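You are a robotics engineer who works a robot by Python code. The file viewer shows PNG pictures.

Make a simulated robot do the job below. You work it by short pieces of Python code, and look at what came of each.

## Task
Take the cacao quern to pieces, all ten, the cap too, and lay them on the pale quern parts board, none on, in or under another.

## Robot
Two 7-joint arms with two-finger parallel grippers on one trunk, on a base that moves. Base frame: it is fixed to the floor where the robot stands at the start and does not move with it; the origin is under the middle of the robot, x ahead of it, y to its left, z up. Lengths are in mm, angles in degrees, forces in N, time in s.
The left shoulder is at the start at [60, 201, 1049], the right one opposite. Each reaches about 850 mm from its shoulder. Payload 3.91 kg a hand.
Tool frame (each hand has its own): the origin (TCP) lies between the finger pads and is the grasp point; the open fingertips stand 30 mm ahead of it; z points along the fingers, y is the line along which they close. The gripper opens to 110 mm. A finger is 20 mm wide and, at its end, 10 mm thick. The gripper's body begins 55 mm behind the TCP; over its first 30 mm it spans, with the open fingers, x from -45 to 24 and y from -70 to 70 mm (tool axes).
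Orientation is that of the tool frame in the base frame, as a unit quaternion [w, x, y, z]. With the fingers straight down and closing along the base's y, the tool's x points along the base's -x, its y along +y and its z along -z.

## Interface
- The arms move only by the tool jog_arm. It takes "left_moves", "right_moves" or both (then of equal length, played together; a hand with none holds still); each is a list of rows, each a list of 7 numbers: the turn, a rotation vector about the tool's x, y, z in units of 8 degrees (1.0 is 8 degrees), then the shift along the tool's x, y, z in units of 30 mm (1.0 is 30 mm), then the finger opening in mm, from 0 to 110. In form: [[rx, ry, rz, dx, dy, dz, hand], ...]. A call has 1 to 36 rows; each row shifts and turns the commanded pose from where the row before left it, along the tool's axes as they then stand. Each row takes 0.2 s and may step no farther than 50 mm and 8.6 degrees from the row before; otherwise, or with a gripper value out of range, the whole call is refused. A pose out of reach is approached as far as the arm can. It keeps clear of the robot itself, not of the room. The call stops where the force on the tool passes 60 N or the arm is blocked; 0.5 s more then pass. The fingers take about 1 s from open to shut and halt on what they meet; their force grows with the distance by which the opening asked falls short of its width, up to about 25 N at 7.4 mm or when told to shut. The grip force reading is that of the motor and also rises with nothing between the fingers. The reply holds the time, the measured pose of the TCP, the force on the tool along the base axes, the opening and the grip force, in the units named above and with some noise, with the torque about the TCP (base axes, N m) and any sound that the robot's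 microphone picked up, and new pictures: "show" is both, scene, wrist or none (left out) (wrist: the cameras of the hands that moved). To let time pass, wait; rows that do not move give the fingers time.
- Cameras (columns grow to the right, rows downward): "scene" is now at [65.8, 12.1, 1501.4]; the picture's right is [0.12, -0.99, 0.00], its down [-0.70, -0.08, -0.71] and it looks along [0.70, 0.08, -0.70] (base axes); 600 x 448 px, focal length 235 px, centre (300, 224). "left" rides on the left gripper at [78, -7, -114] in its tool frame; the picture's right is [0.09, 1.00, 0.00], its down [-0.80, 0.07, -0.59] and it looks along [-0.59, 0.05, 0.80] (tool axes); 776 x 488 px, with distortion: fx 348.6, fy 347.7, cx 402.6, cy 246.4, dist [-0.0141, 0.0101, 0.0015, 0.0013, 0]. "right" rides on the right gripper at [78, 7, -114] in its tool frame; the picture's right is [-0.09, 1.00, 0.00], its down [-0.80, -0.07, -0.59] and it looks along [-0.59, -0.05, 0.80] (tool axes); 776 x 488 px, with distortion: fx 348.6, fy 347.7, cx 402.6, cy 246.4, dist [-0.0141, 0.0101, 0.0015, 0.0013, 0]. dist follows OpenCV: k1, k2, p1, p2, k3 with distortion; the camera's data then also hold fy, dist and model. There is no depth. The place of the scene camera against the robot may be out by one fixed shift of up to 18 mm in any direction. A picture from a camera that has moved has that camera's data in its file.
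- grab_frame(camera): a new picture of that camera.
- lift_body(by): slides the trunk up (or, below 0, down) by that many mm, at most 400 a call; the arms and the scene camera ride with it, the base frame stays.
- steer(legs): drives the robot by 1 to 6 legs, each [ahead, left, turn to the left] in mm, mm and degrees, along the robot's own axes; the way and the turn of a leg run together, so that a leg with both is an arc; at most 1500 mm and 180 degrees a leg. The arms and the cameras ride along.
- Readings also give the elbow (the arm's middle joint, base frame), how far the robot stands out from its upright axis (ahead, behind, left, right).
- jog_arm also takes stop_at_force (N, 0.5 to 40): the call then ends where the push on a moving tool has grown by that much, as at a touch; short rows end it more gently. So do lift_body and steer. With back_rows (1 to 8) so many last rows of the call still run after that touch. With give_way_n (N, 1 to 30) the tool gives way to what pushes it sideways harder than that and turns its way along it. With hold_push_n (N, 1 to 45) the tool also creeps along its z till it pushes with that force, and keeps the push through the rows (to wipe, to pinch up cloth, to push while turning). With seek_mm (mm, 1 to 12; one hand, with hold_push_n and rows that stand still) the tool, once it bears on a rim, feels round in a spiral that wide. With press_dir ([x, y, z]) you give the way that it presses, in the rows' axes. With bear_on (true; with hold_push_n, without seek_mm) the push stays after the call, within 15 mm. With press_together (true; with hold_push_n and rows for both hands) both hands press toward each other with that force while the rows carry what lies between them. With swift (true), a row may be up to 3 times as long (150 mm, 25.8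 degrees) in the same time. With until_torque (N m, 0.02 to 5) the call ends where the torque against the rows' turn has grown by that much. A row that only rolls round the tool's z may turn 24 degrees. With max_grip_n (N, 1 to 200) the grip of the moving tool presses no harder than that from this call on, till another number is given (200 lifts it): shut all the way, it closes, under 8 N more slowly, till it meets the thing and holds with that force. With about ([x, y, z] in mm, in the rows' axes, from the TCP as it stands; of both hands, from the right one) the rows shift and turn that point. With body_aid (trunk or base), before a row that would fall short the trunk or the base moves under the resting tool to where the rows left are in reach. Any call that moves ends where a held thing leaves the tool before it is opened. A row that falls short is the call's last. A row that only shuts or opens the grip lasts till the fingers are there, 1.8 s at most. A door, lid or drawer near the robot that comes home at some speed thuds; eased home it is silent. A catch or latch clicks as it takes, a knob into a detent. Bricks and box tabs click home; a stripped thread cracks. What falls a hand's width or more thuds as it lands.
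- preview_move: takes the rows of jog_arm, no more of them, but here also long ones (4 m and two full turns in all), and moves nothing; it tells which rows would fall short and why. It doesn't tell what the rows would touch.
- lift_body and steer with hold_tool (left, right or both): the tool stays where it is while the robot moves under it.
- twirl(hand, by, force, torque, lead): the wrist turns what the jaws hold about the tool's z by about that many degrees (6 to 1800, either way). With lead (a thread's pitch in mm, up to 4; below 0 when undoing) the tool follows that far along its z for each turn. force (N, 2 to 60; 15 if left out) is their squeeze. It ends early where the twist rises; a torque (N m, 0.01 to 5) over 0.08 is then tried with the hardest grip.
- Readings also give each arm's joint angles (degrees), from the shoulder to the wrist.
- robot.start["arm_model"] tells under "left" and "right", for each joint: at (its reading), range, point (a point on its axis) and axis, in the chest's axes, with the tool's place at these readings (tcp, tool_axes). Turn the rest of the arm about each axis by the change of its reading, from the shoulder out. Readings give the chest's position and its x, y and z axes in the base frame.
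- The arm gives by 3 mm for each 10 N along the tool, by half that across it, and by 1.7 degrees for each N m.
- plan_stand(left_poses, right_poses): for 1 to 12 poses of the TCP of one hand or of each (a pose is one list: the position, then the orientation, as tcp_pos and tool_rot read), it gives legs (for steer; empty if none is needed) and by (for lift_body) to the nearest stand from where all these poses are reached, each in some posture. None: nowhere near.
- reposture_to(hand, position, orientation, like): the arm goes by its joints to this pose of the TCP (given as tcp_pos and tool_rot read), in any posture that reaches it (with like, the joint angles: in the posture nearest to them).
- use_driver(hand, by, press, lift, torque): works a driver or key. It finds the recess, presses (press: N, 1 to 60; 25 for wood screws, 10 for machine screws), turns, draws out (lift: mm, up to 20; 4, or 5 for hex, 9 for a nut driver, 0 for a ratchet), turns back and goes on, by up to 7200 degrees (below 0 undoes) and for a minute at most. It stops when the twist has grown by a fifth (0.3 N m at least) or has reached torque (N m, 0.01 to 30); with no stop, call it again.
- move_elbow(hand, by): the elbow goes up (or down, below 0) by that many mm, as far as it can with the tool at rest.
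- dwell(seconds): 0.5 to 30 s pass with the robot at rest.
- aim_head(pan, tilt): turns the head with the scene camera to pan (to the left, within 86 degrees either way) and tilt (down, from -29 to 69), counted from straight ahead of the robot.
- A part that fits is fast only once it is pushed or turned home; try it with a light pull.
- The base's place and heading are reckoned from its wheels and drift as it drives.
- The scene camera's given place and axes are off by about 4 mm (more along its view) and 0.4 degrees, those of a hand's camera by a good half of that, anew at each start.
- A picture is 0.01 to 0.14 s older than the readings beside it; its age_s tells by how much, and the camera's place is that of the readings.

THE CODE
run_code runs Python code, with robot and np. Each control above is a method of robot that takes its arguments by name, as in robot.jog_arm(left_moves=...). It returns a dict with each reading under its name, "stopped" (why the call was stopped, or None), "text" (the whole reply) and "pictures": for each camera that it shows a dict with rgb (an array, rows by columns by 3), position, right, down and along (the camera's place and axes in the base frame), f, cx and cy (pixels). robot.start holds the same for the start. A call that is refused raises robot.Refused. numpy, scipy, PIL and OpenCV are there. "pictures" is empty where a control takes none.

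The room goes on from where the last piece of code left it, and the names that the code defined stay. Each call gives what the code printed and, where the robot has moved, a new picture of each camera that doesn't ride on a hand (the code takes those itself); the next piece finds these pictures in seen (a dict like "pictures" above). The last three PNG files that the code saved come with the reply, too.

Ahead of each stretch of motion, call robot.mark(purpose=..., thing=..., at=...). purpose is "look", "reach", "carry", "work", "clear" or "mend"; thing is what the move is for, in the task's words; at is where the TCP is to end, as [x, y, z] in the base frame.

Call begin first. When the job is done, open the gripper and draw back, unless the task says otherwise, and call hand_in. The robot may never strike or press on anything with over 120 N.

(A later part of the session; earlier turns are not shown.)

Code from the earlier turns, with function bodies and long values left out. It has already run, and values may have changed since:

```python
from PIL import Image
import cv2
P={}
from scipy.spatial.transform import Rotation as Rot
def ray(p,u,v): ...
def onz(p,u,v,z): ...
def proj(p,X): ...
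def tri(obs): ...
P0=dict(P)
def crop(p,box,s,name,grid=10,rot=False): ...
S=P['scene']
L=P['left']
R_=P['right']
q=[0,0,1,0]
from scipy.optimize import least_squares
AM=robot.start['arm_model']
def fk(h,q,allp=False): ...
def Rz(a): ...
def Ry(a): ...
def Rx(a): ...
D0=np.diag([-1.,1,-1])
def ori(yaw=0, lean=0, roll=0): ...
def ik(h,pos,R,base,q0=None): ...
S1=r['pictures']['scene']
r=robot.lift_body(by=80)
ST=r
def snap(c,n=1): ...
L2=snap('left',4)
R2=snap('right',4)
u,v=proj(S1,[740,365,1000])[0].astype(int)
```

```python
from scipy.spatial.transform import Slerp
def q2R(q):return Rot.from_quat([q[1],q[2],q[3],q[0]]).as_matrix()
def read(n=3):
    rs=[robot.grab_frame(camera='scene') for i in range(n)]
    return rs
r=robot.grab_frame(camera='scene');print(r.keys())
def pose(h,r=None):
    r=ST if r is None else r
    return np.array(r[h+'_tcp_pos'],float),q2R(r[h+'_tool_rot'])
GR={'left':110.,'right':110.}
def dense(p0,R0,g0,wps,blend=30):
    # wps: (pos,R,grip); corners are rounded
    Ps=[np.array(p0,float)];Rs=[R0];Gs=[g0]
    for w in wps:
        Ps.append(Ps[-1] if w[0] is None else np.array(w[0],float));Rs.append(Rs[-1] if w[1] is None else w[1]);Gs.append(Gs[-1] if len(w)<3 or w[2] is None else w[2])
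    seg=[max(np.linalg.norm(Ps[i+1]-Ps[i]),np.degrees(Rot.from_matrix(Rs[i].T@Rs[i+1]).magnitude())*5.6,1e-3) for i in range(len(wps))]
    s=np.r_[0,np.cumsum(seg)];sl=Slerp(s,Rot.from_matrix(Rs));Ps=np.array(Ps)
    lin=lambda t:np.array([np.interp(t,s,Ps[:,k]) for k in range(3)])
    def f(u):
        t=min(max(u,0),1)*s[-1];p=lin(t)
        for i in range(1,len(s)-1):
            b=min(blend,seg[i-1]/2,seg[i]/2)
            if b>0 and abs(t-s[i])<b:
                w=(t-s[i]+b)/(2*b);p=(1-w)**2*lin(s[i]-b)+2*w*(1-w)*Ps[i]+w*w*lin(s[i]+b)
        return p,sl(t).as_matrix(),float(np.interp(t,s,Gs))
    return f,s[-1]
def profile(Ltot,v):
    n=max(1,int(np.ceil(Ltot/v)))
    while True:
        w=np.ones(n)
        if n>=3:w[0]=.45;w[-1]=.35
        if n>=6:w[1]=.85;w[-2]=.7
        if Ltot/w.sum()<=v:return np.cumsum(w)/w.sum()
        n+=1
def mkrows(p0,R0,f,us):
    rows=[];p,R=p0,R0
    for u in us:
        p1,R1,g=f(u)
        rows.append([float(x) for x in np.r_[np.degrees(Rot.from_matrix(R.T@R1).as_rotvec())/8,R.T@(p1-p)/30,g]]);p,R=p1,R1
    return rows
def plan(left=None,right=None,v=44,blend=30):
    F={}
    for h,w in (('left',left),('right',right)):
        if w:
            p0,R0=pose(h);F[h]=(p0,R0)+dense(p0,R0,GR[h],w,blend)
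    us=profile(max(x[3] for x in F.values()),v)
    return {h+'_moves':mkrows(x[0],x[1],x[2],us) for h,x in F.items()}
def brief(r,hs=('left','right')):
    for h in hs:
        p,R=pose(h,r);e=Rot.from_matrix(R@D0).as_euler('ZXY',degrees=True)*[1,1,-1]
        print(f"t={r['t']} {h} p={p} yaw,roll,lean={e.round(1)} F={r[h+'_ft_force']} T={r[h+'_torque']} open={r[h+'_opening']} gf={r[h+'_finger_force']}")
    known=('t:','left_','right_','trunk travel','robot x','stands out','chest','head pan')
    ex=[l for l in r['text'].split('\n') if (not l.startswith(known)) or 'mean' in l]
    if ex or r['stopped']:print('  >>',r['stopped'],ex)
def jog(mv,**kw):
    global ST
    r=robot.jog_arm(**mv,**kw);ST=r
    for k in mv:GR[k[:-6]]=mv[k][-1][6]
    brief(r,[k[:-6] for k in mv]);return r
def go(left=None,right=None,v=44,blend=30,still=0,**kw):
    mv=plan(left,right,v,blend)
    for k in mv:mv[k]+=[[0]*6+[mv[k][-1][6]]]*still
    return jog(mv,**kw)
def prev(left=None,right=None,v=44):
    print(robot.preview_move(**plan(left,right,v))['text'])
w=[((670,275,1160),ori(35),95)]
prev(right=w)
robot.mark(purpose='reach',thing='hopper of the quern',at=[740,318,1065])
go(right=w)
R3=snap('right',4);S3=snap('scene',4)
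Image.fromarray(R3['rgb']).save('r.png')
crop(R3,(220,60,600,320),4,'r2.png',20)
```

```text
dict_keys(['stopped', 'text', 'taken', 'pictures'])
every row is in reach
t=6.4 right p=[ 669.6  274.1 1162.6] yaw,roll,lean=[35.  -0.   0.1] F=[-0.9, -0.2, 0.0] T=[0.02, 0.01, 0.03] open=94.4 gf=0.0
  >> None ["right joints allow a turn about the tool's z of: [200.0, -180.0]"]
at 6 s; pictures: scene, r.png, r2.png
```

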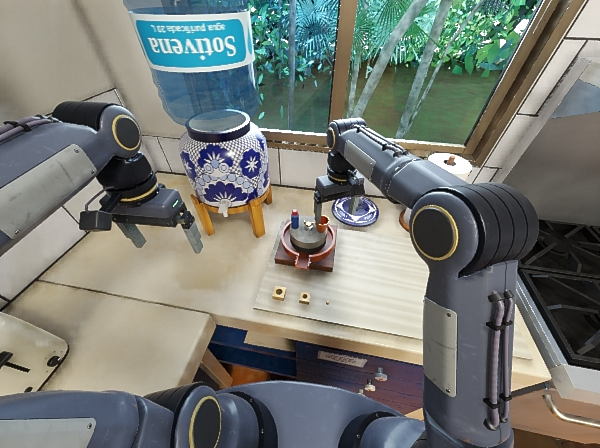

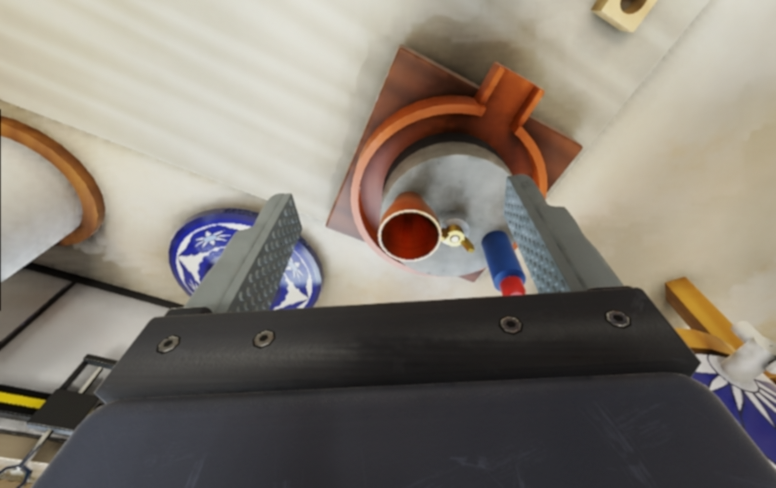

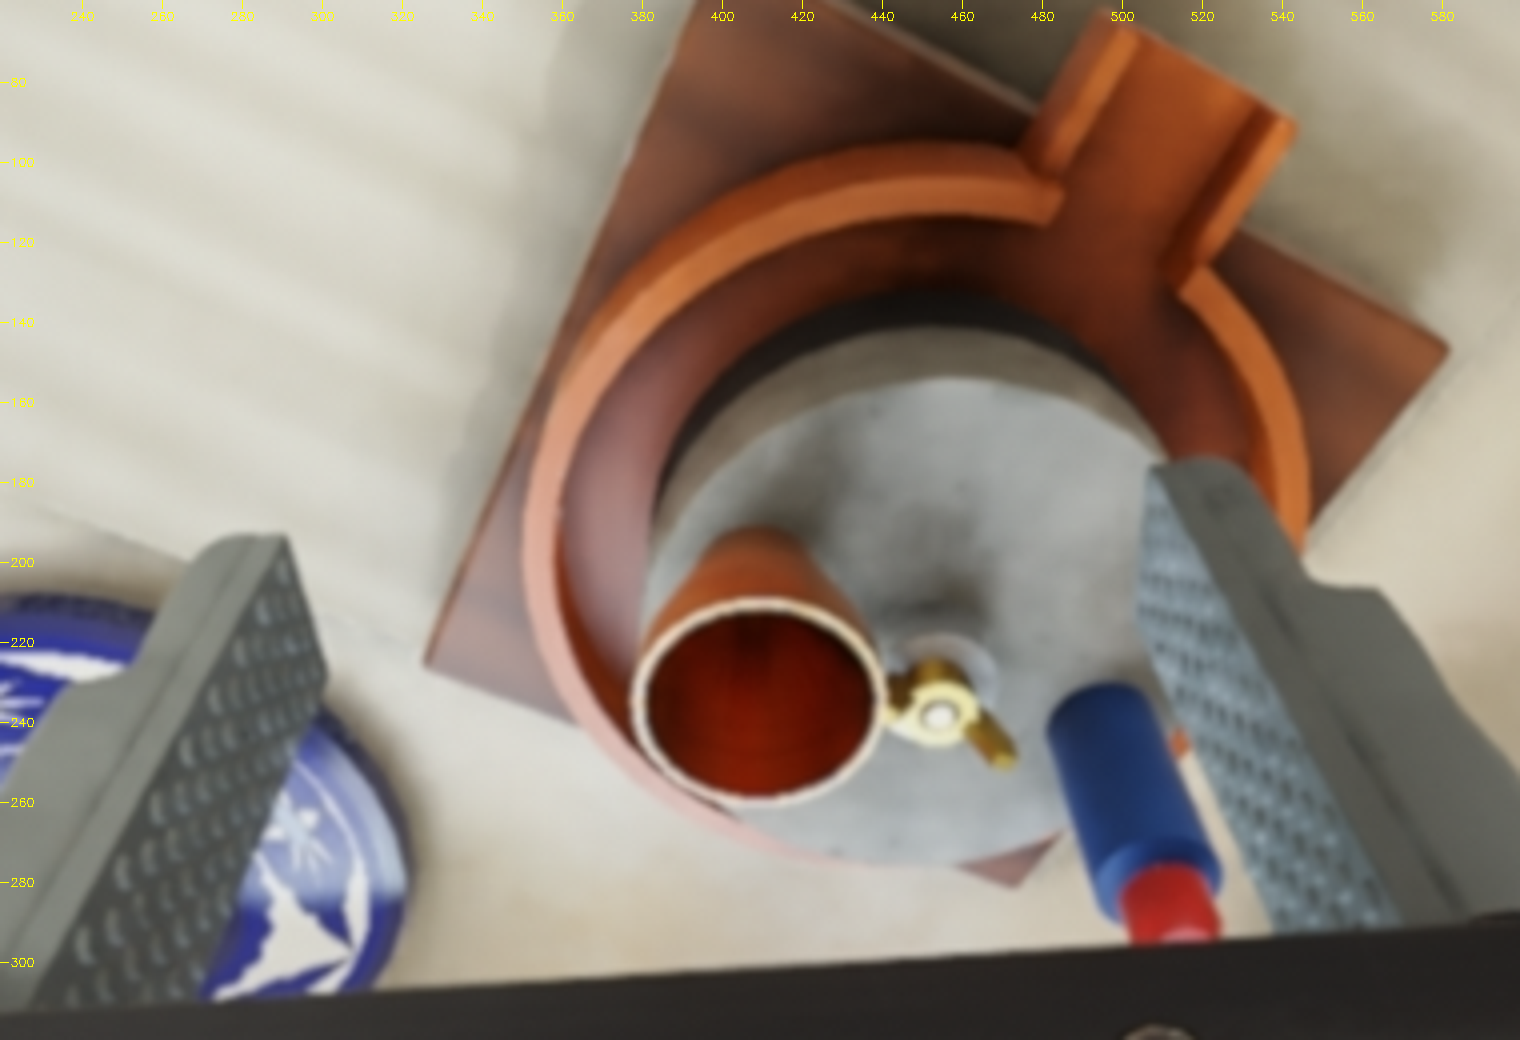

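```python
crop(S3,(265,195,345,280),13,'s.png')
crop(R2,(350,130,510,310),6,'r.png')
crop(R3,(370,180,540,305),8,'r2.png')
print('hop',tri([(R3,409.5,235.5),(S3,322.5,220)]))
print('FR',tri([(R3,401,44),(R2,366,233)]),'FL',tri([(R3,581.5,146.5),(R2,501,233)]))
```

```text
hop (array([ 725.8,  315.2, 1064.3]), [1.8, 1.8])
FR (array([631.3, 253.4, 953.3]), [0.9, 0.9]) FL (array([620.1, 446.1, 950.7]), [0.9, 0.9])
at 6 s; pictures: s.png, r.png, r2.png
```

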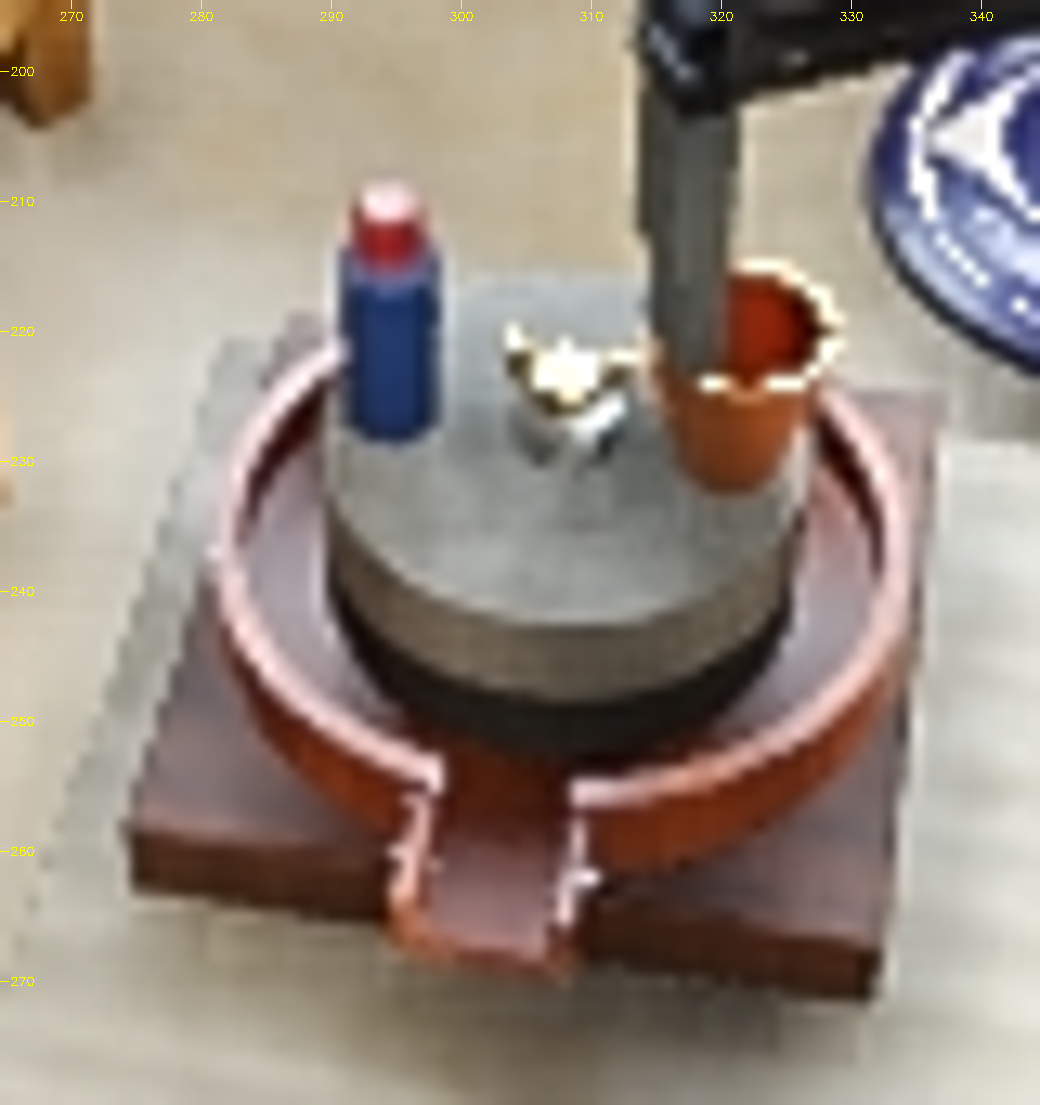

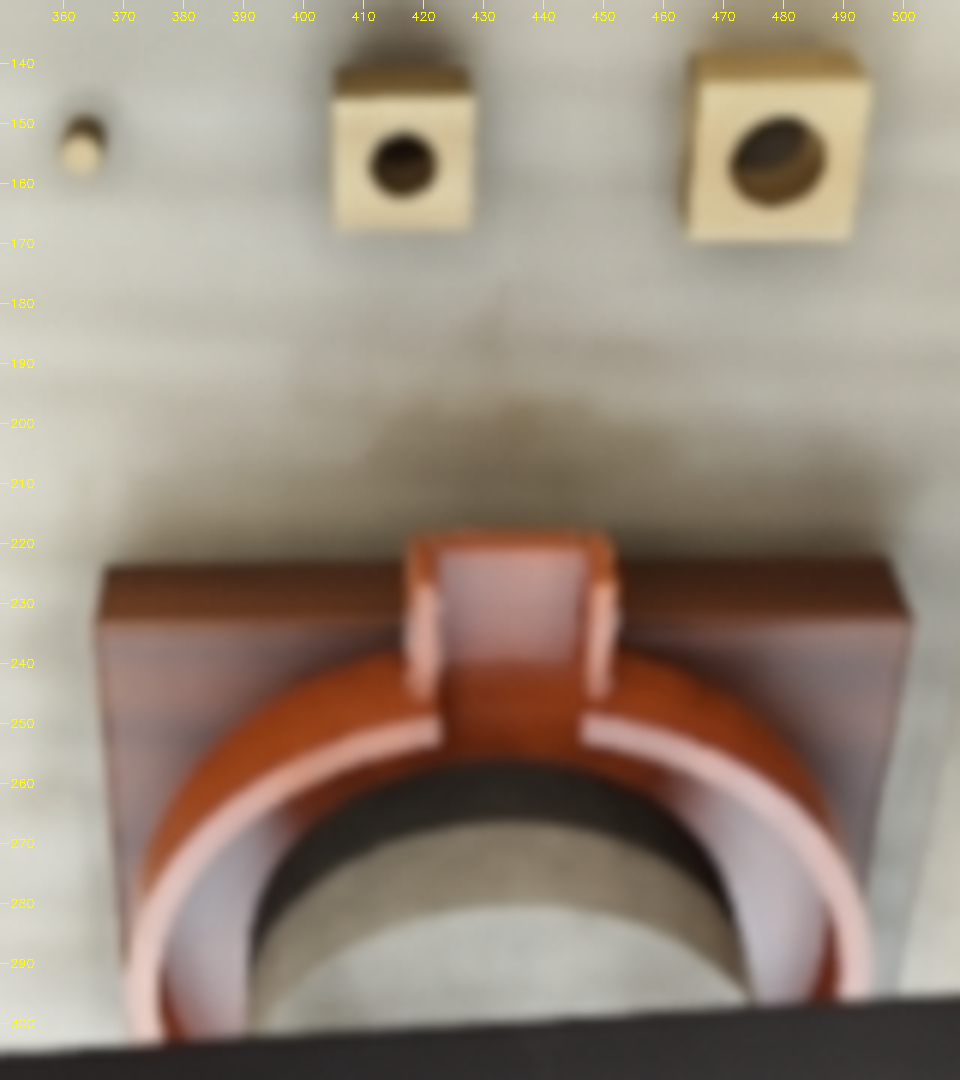

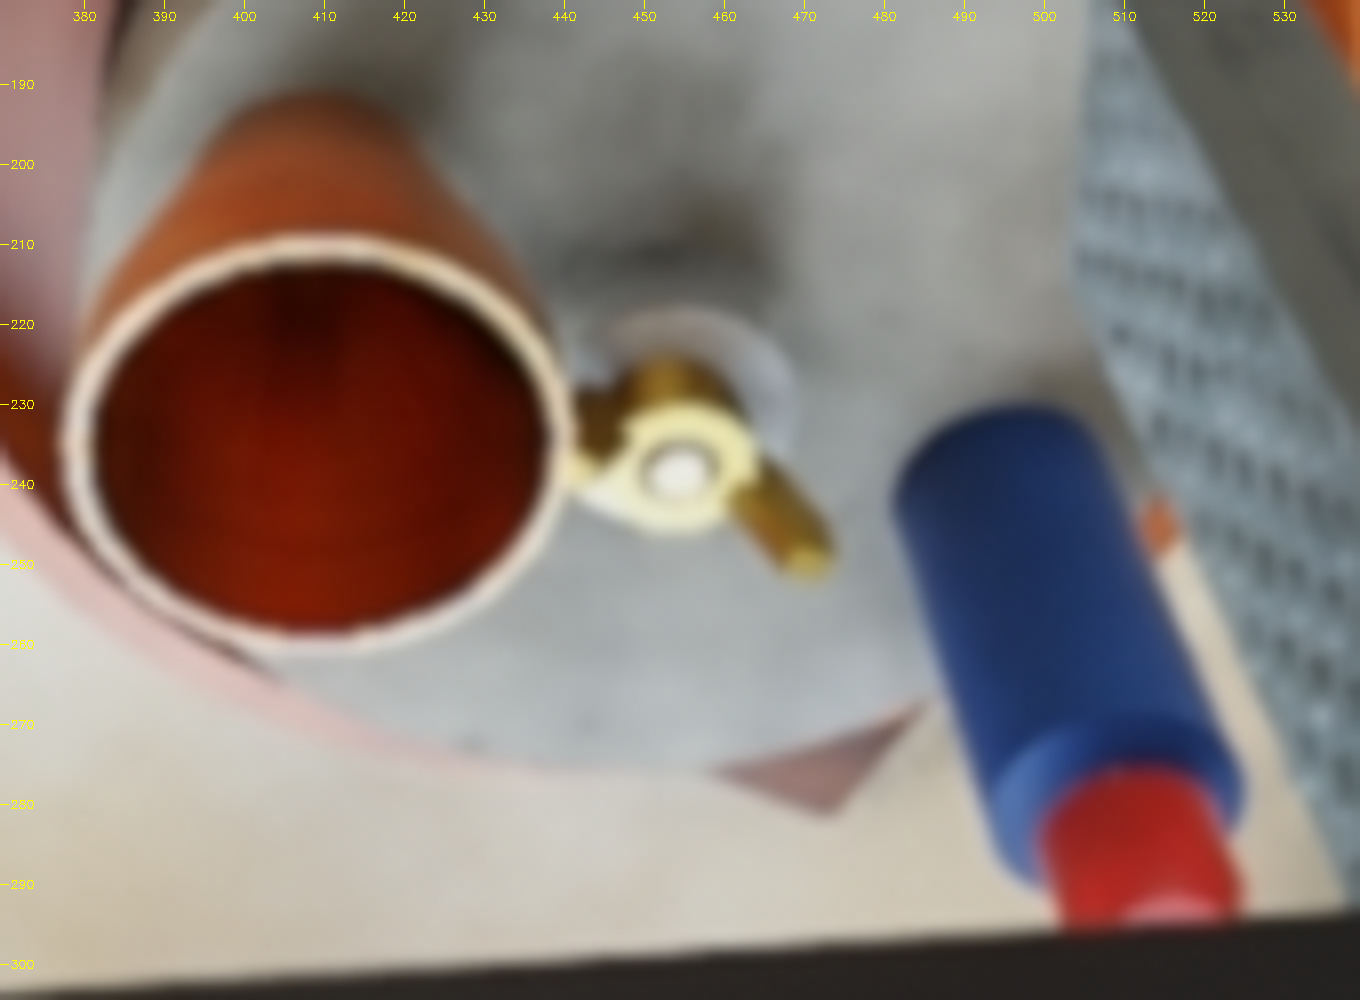

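```python
wr=[((727,310,1135),ori(94),75)]
wl=[((600,470,1190),ori(-20,12),60)]
prev(left=wl,right=wr)
robot.mark(purpose='reach',thing='hopper of the quern',at=[727,314,1075])
go(left=wl,right=wr)
R4=snap('right',4);S4=snap('scene',4);L4=snap('left',4)
Image.fromarray(np.vstack([L4['rgb'],R4['rgb']])).save('lr.png')
crop(R4,(220,0,600,310),4,'r2.png',20)
crop(L4,(220,60,560,300),4,'l2.png',20)
```

```text
every row is in reach
t=10.0 left p=[ 598.2  468.5 1193.8] yaw,roll,lean=[-20.    0.2  11.9] F=[-0.1, 0.3, -0.3] T=[0.0, -0.02, 0.02] open=58.9 gf=0.2
t=10.0 right p=[ 725.1  310.9 1134.6] yaw,roll,lean=[93.8  0.1 -0.1] F=[1.3, 0.1, 0.5] T=[0.03, 0.03, -0.01] open=74.2 gf=0.0
  >> None ["left joints allow a turn about the tool's z of: [180.0, -190.0]", "right joints allow a turn about the tool's z of: [250.0, -120.0]"]
at 10 s; pictures: scene, lr.png, r2.png, l2.png
```

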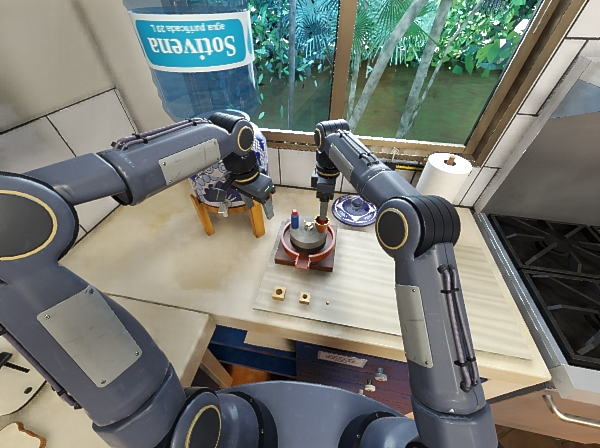

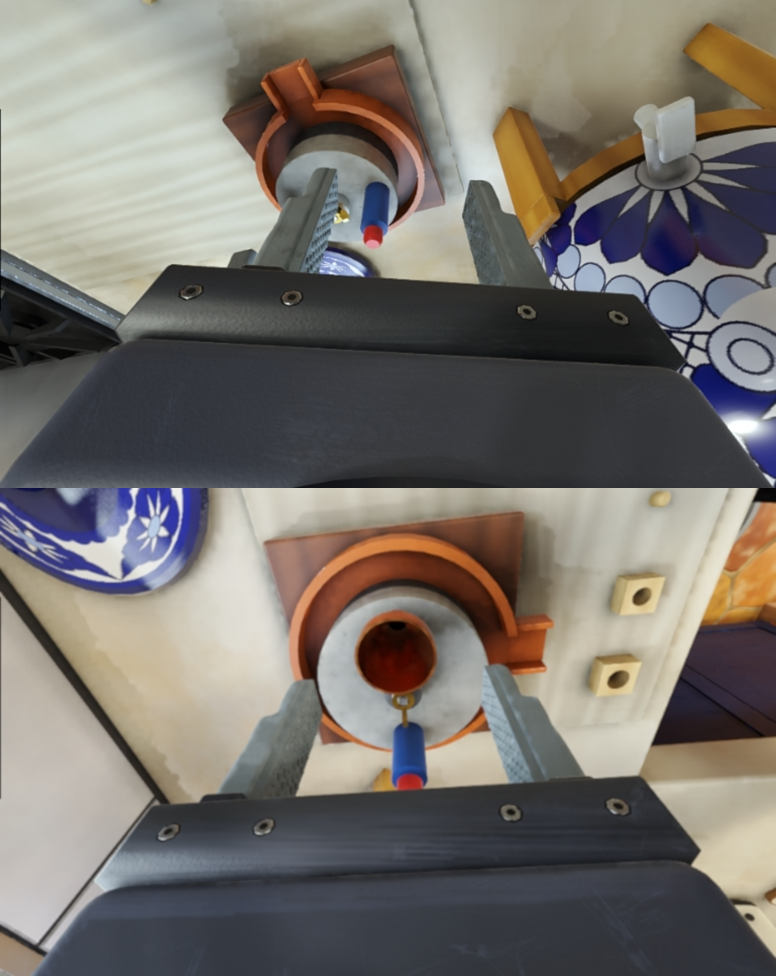

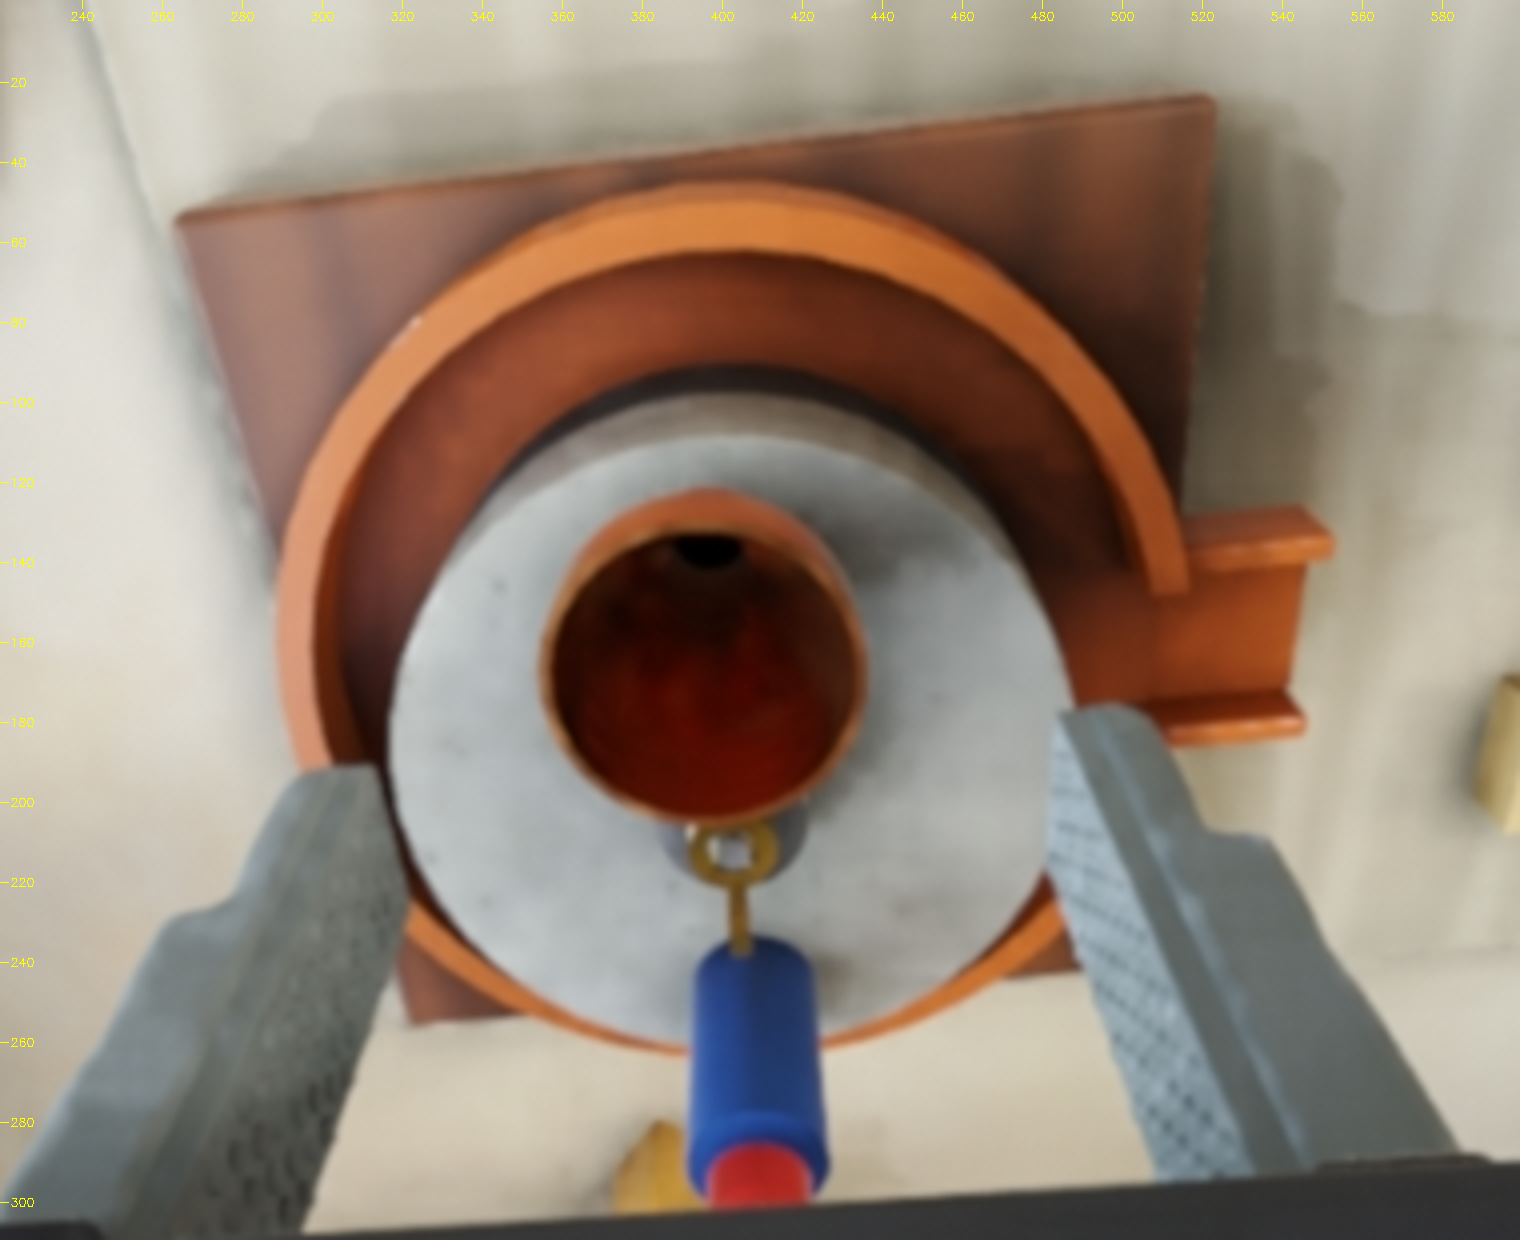

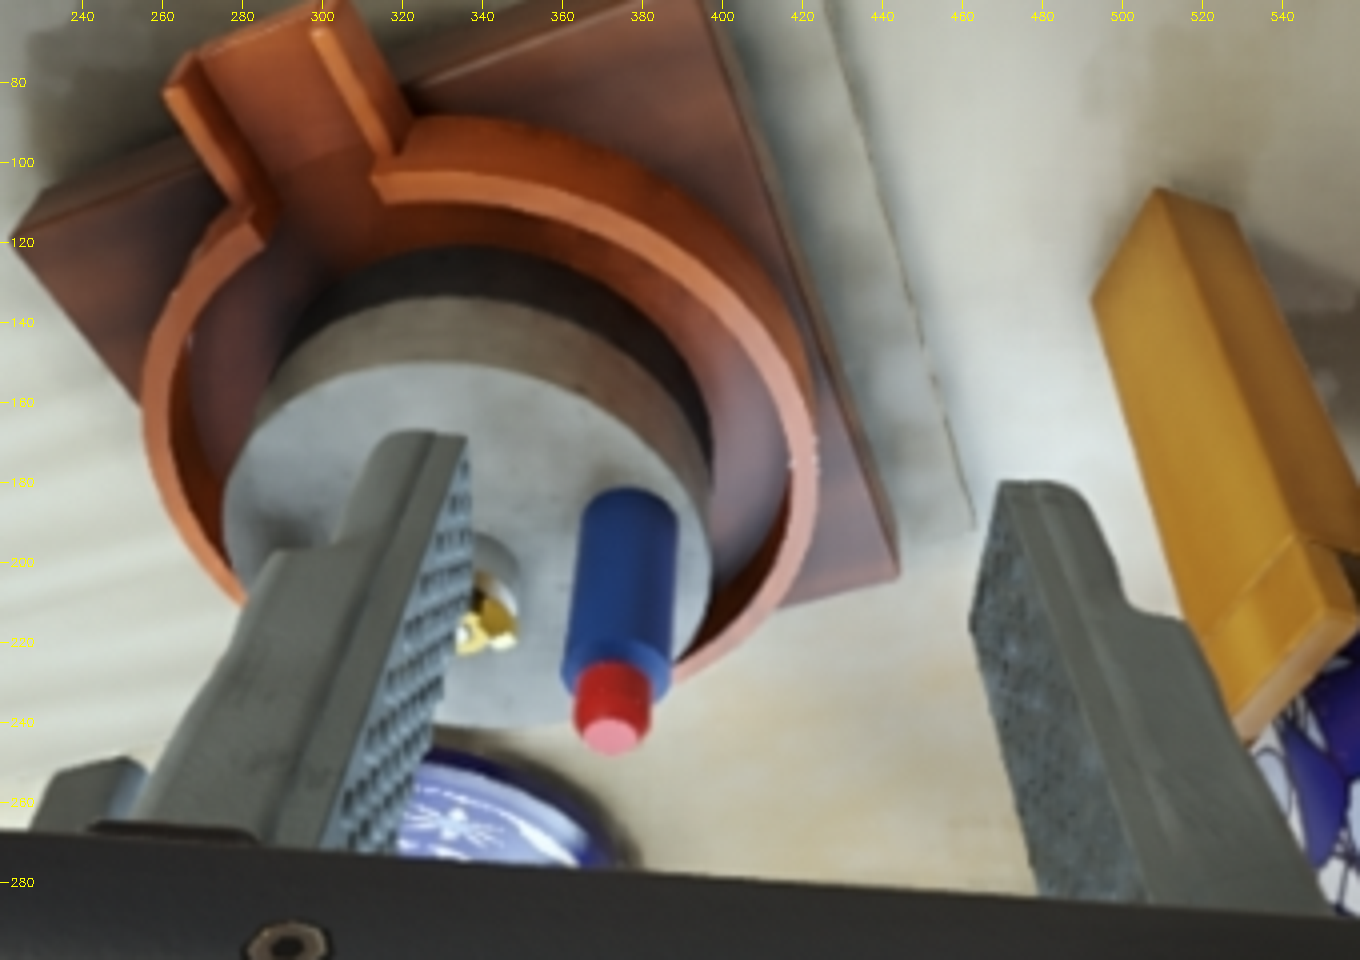

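```python
OBS=[ # view, cam, point, u, v
('R2','right','FR',365.7,233),('R2','right','FL',501.3,232.5),('R2','right','H1',479,156.4),('R2','right','H2',416.7,157),('R2','right','PG',363,155.3),('R2','right','FRb',367,223.7),('R2','right','FLb',497.3,222.5),
('R3','right','FR',400.5,44),('R3','right','FL',582,146.5),('R3','right','BR',325,226),('R3','right','BL',473.5,282),('R3','right','HOP',409.4,235),('R3','right','NUT',454.4,238.3),
('R4','right','FR',523.5,24.5),('R4','right','BR',263.3,55),('R4','right','BL',322,255.5),('R4','right','HOP',395.3,167.5),('R4','right','NUT',402.6,212.4),('R4','right','H1',618.5,190),('R4','right','H2',642,108),
('L4','left','FR',222,119.5),('L4','left','FL',392,48),('L4','left','BL',444,204),('L4','left','CAP',372,243.5),('L4','left','NUT',334.5,217.5),
('L2','left','H1',245.5,131.5),('L2','left','H2',179.5,121),('L2','left','PG',125.5,111),('L2','left','FR',137.5,195.5),
('S3','scene','FL',274,257.8),('S3','scene','FR',332.5,267.3),('S3','scene','BR',337.3,225),('S3','scene','CAP',294.3,210),('S3','scene','NUT',308,223.3),('S3','scene','HOP',322.2,219.5),('S3','scene','FLb',274.6,263),('S3','scene','FRb',332,271.5),('S3','scene','H1',278.7,291.3),('S3','scene','H2',303.7,295.8),
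]
def sheet(obs,name,hw=12,s=8,cols=8):
    tiles=[]
    for vn,c,pn,u,v in obs:
        im=globals()[vn]['rgb']
        M=np.array([[1/s,0,u-hw+.5/s],[0,1/s,v-hw+.5/s]])
        t=cv2.warpAffine(im,M,(2*hw*s,2*hw*s),flags=cv2.INTER_CUBIC|cv2.WARP_INVERSE_MAP)
        cv2.drawMarker(t,(hw*s,hw*s),(0,255,0),0,10,1);cv2.putText(t,vn+' '+pn,(2,14),0,.5,(0,255,255),1);tiles.append(t)
    while len(tiles)%cols:tiles.append(tiles[0]*0)
    Image.fromarray(np.vstack([np.hstack(tiles[i:i+cols]) for i in range(0,len(tiles),cols)])).save(name)
sheet(OBS,'sheet.png')
```

```text
at 10 s; pictures: sheet.png
```

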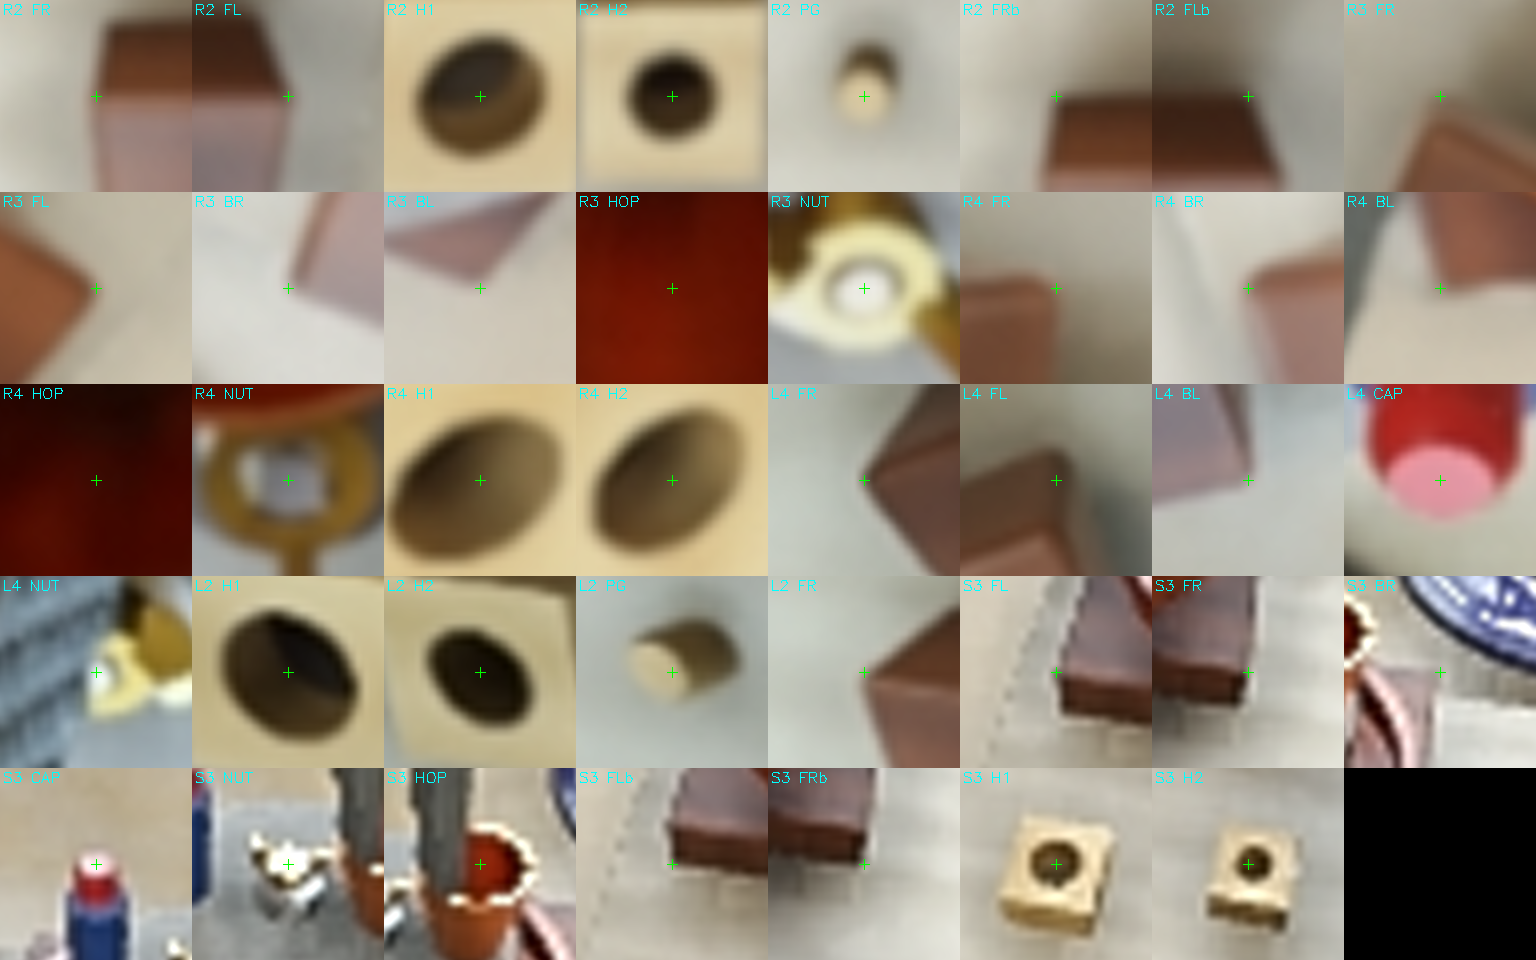

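```python
fix={('R3','FR'):(401,47.5),('L4','FL'):(391.3,53.5),('L2','PG'):(124,110.7),('R3','BR'):(326.3,226.3),('R4','FR'):(523.6,25.5),('R4','H1'):(618,191),('R4','H2'):(641.5,108)}
OBS=[(a,b,c)+fix.get((a,c),(u,v)) for a,b,c,u,v in OBS]+[('L4','left','FLb',393,43.5)]
def corr(p,c):
    A=np.array([p['right'],p['down'],p['along']]).T
    U,_,Vt=np.linalg.svd(A);A=U@Vt
    A2=A@Rot.from_rotvec(np.radians(c[3:6])).as_matrix()
    q=dict(p);q['position']=p['position']+A@c[:3];q['right'],q['down'],q['along']=A2.T
    return q
def toolcam(p,h,r):
    t,R=pose(h,r);q=dict(p);q['position']=R.T@(p['position']-t)
    for k in('right','down','along'):q[k]=R.T@p[k]
    return q
TC={h:toolcam(P0[h],h,robot.start) for h in('left','right')}
for h,sg in(('left',-1),('right',1)):
    print({k:TC[h][k].round(4) for k in('position','right','down','along')})
    TC[h]['position']=np.array([77.7,6.9*sg,-113.6])
    TC[h]['right']=np.array([-.0883*sg,.9961,0]);TC[h]['down']=np.array([-.801,-.071*sg,-.5944]);TC[h]['along']=np.array([-.5921,-.0524*sg,.8041])
print(proj(TC['right'],[[10,-37.1,30],[10,37.1,30],[10,-47.2,30],[10,47.2,30],[-10,-47.2,30]]))
print(proj(TC['left'],[[10,-29.5,30],[10,29.5,30],[-10,29.5,30]]))
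def ba(OBS):
    pn=sorted({o[2] for o in OBS});vn=sorted({o[0] for o in OBS});cn=['left','right','scene']
    X0=np.array([tri([(globals()[o[0]],o[3],o[4]) for o in OBS if o[2]==n])[0] for n in pn])
    def un(x):return x[:18].reshape(3,6),x[18:18+6*len(vn)].reshape(-1,6),x[18+6*len(vn):].reshape(-1,3)
    sig=np.array([[2]*3+[.25]*3,[2]*3+[.25]*3,[9]*3+[.4]*3])
    def f(x):
        C,V,X=un(x);res=[]
        cams={}
        for o in OBS:
            if o[0] not in cams:cams[o[0]]=corr(globals()[o[0]],C[cn.index(o[1])]+V[vn.index(o[0])])
            res+=list((proj(cams[o[0]],X[pn.index(o[2])])[0]-o[3:5])/.5)
        zs=[X[pn.index(n),2] for n in('FL','FR','BL','BR')];res+=list((zs-np.mean(zs))/.5)
        return np.r_[res,(C/sig).ravel(),(V/([.6]*3+[.07]*3)).ravel()]
    s=least_squares(f,np.r_[np.zeros(18+6*len(vn)),X0.ravel()])
    C,V,X=un(s.x);cov=np.linalg.inv(s.jac.T@s.jac);sd=un(np.sqrt(np.diag(cov)))
    print('rms',np.sqrt(np.mean(s.fun**2)).round(2));print(C.round(2));print(sd[0].round(2))
    for n,x,d in zip(pn,X,sd[2]):print(n,x.round(1),d.round(1))
    for i,o in enumerate(OBS):
        if np.abs(s.fun[2*i:2*i+2]).max()>2:print(o,s.fun[2*i:2*i+2]*.5)
    return dict(zip(cn,C)),dict(zip(vn,V)),dict(zip(pn,X))
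CC,VV,XX=ba(OBS)
```

```text
{'position': array([  79. ,   -7.3, -113.6]), 'right': array([8.840e-02, 9.961e-01, 6.000e-04]), 'down': array([-0.8013,  0.0716, -0.594 ]), 'along': array([-0.5917,  0.052 ,  0.8044])}
{'position': array([  76.1   ,    7.0736, -113.2144]), 'right': array([-0.0881,  0.9961, -0.0027]), 'down': array([-0.8007, -0.0724, -0.5948]), 'along': array([-0.5925, -0.0502,  0.804 ])}
[[319.25012208 184.90844806]
 [484.17656959 171.41971438]
 [297.50869023 186.73337096]
 [507.27013285 169.5799231 ]
 [308.32228236 223.47208274]]
[[338.43919936 172.87425004]
 [469.60249692 183.46895619]
 [461.31203798 220.70392627]]
rms 0.52
[[ 0.95  3.1  -0.57 -0.39 -0.07  0.04]
 [ 1.4  -0.42  2.16  0.21  0.06 -0.05]
 [ 1.75  4.7  -5.62 -0.15 -0.05 -0.03]]
[[1.31 1.54 1.38 0.19 0.16 0.16]
 [1.15 1.37 1.37 0.15 0.14 0.16]
 [4.3  4.53 4.06 0.32 0.3  0.25]]
BL [815.8 465.1 943.9] [1.5 1.2 2.7]
BR [830.9 270.3 943.6] [1.6 1.2 2.7]
CAP [ 721.2  406.7 1082.9] [2.9 1.3 3.2]
FL [619.6 450.1 943.7] [0.8 0.9 2.7]
FLb [620.  450.6 916.4] [1.1 0.9 3.6]
FR [634.6 255.3 943.7] [0.9 1.1 2.7]
FRb [636.8 254.6 914.9] [12.2  1.7 18.9]
H1 [512.5 398.5 933.6] [0.9 0.8 2.6]
H2 [518.7 319.1 932.6] [1.  0.9 2.6]
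HOP [ 729.1  317.1 1054.8] [1.  0.9 2.3]
NUT [ 725.9  360.4 1032.5] [1.  0.8 2.2]
PG [524.9 249.5 924. ] [1.3 1.4 3.1]
at 10 s; pictures: none, as the robot has not moved
```

```python
def cal(p,h):return corr(p,CC[h])
def shot(c,n=3):return cal(snap(c,n),c)
R4c=corr(R4,CC['right']+VV['R4']);R3c=corr(R3,CC['right']+VV['R3']);L4c=corr(L4,CC['left']+VV['L4']);S3c=corr(S3,CC['scene']+VV['S3']);R2c=corr(R2,CC['right']+VV['R2'])
def circ(c,r,z,n=72):
    a=np.linspace(0,2*np.pi,n,endpoint=False);return np.c_[c[0]+r*np.cos(a),c[1]+r*np.sin(a),np.full(n,z)]
def over(p,box,s,curves,name=None,grid=20):
    crop(p,box,s,'_t.jpg',grid);a=np.array(Image.open('_t.jpg')).copy()
    cols=[(0,255,0),(0,255,255),(255,0,255),(255,255,0)]
    for i,cv in enumerate(curves):
        for u,v in proj(p,cv):
            if abs(u)<5000 and abs(v)<5000:cv2.circle(a,(int((u-box[0]+.5)*s),int((v-box[1]+.5)*s)),1,cols[i%4],-1)
    if name:Image.fromarray(a).save(name)
    return a
def fitcirc(obs,x0,fix=()):
    x0=np.array(x0,float);fr=[i for i in range(4) if i not in fix]
    def f(y):
        x=x0.copy();x[fr]=y
        return [np.linalg.norm(onz(p,u,v,x[3])[:2]-x[:2])-x[2] for p,pts in obs for u,v in pts]
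    s=least_squares(f,x0[fr]);x=x0.copy();x[fr]=s.x;return x.round(1),np.round(s.fun,1)
def px(box,s,pts):return [(box[0]+x/s-.5,box[1]+y/s-.5) for x,y in pts]
b4=(220,0);b3=(220,60)
print('runner',fitcirc([(R4c,px(b4,4,[(720,435),(390,745),(1070,690),(680,1042),(850,1034),(450,555)])),(R3c,px(b3,4,[(955,378),(648,590),(880,866),(1150,462)])),(L4c,px(b3,4,[(430,363),(224,520),(710,570),(500,727)]))],[725,360,65,1012]))
print('pan out',fitcirc([(R4c,px(b4,4,[(720,200),(278,630),(1188,580),(690,1055)])),(R3c,px(b3,4,[(960,176),(523,545),(1310,500)])),(L4c,px(b3,4,[(430,171),(142,420),(818,475)]))],[725,360,92,975]))
print('pan in',fitcirc([(R4c,px(b4,4,[(720,251),(312,630),(1153,585)])),(R3c,px(b3,4,[(960,214),(555,545),(1280,500)])),(L4c,px(b3,4,[(430,200),(167,420),(790,475)]))],[725,360,85,975]))
print('hop',fitcirc([(R4c,px(b4,4,[(700,521),(540,670),(867,670),(703,826)])),(R3c,px(b3,4,[(760,597),(631,705),(888,700),(758,810)]))],[729,317,23,1055]))
c=(725.6,360.3);cp=(722,406.7);ch=(729,317)
cur=[circ(c,65,1010),circ(c,65,980),circ(c,65,950),circ(c,92,975),circ(cp,11.5,1010,24),circ(cp,11.5,1065,24),circ(cp,8,1066,24),circ(cp,6,1083,24),circ(ch,13,1010,24),circ(c,14,1010,24),circ(c,8,1032,24)]
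over(R4c,(280,40,560,305),5,cur,'a.png');over(L4c,(240,60,450,260),6,cur,'b.png');_=over(R3c,(340,90,560,300),6,cur,'c.png')
```

```text
runner (array([ 726. ,  360. ,   64.4, 1007.9]), array([-0.2,  0. ,  0.4, -0.5,  1.6,  1.2,  0.2, -0.3, -0.2, -1.5, -0.1,
        0.3, -0. , -0.9]))
pan out (array([725.5, 359.9,  94.3, 974.7]), array([ 0. , -0.1, -0.1, -0.2, -0.1,  0.2,  0.4, -0.1, -0. ,  0.1]))
pan in (array([725.2, 360. ,  87. , 976.2]), array([-0.2,  0.4, -0.1, -0.2, -0. ,  0.1,  0.4,  0.1, -0.4]))
hop (array([ 729. ,  317.5,   23.9, 1057.4]), array([-0.7, -0.4, -0.4, -0.2,  0.7,  0.5,  0.1,  0.4]))
at 10 s; pictures: a.png, b.png, c.png
```

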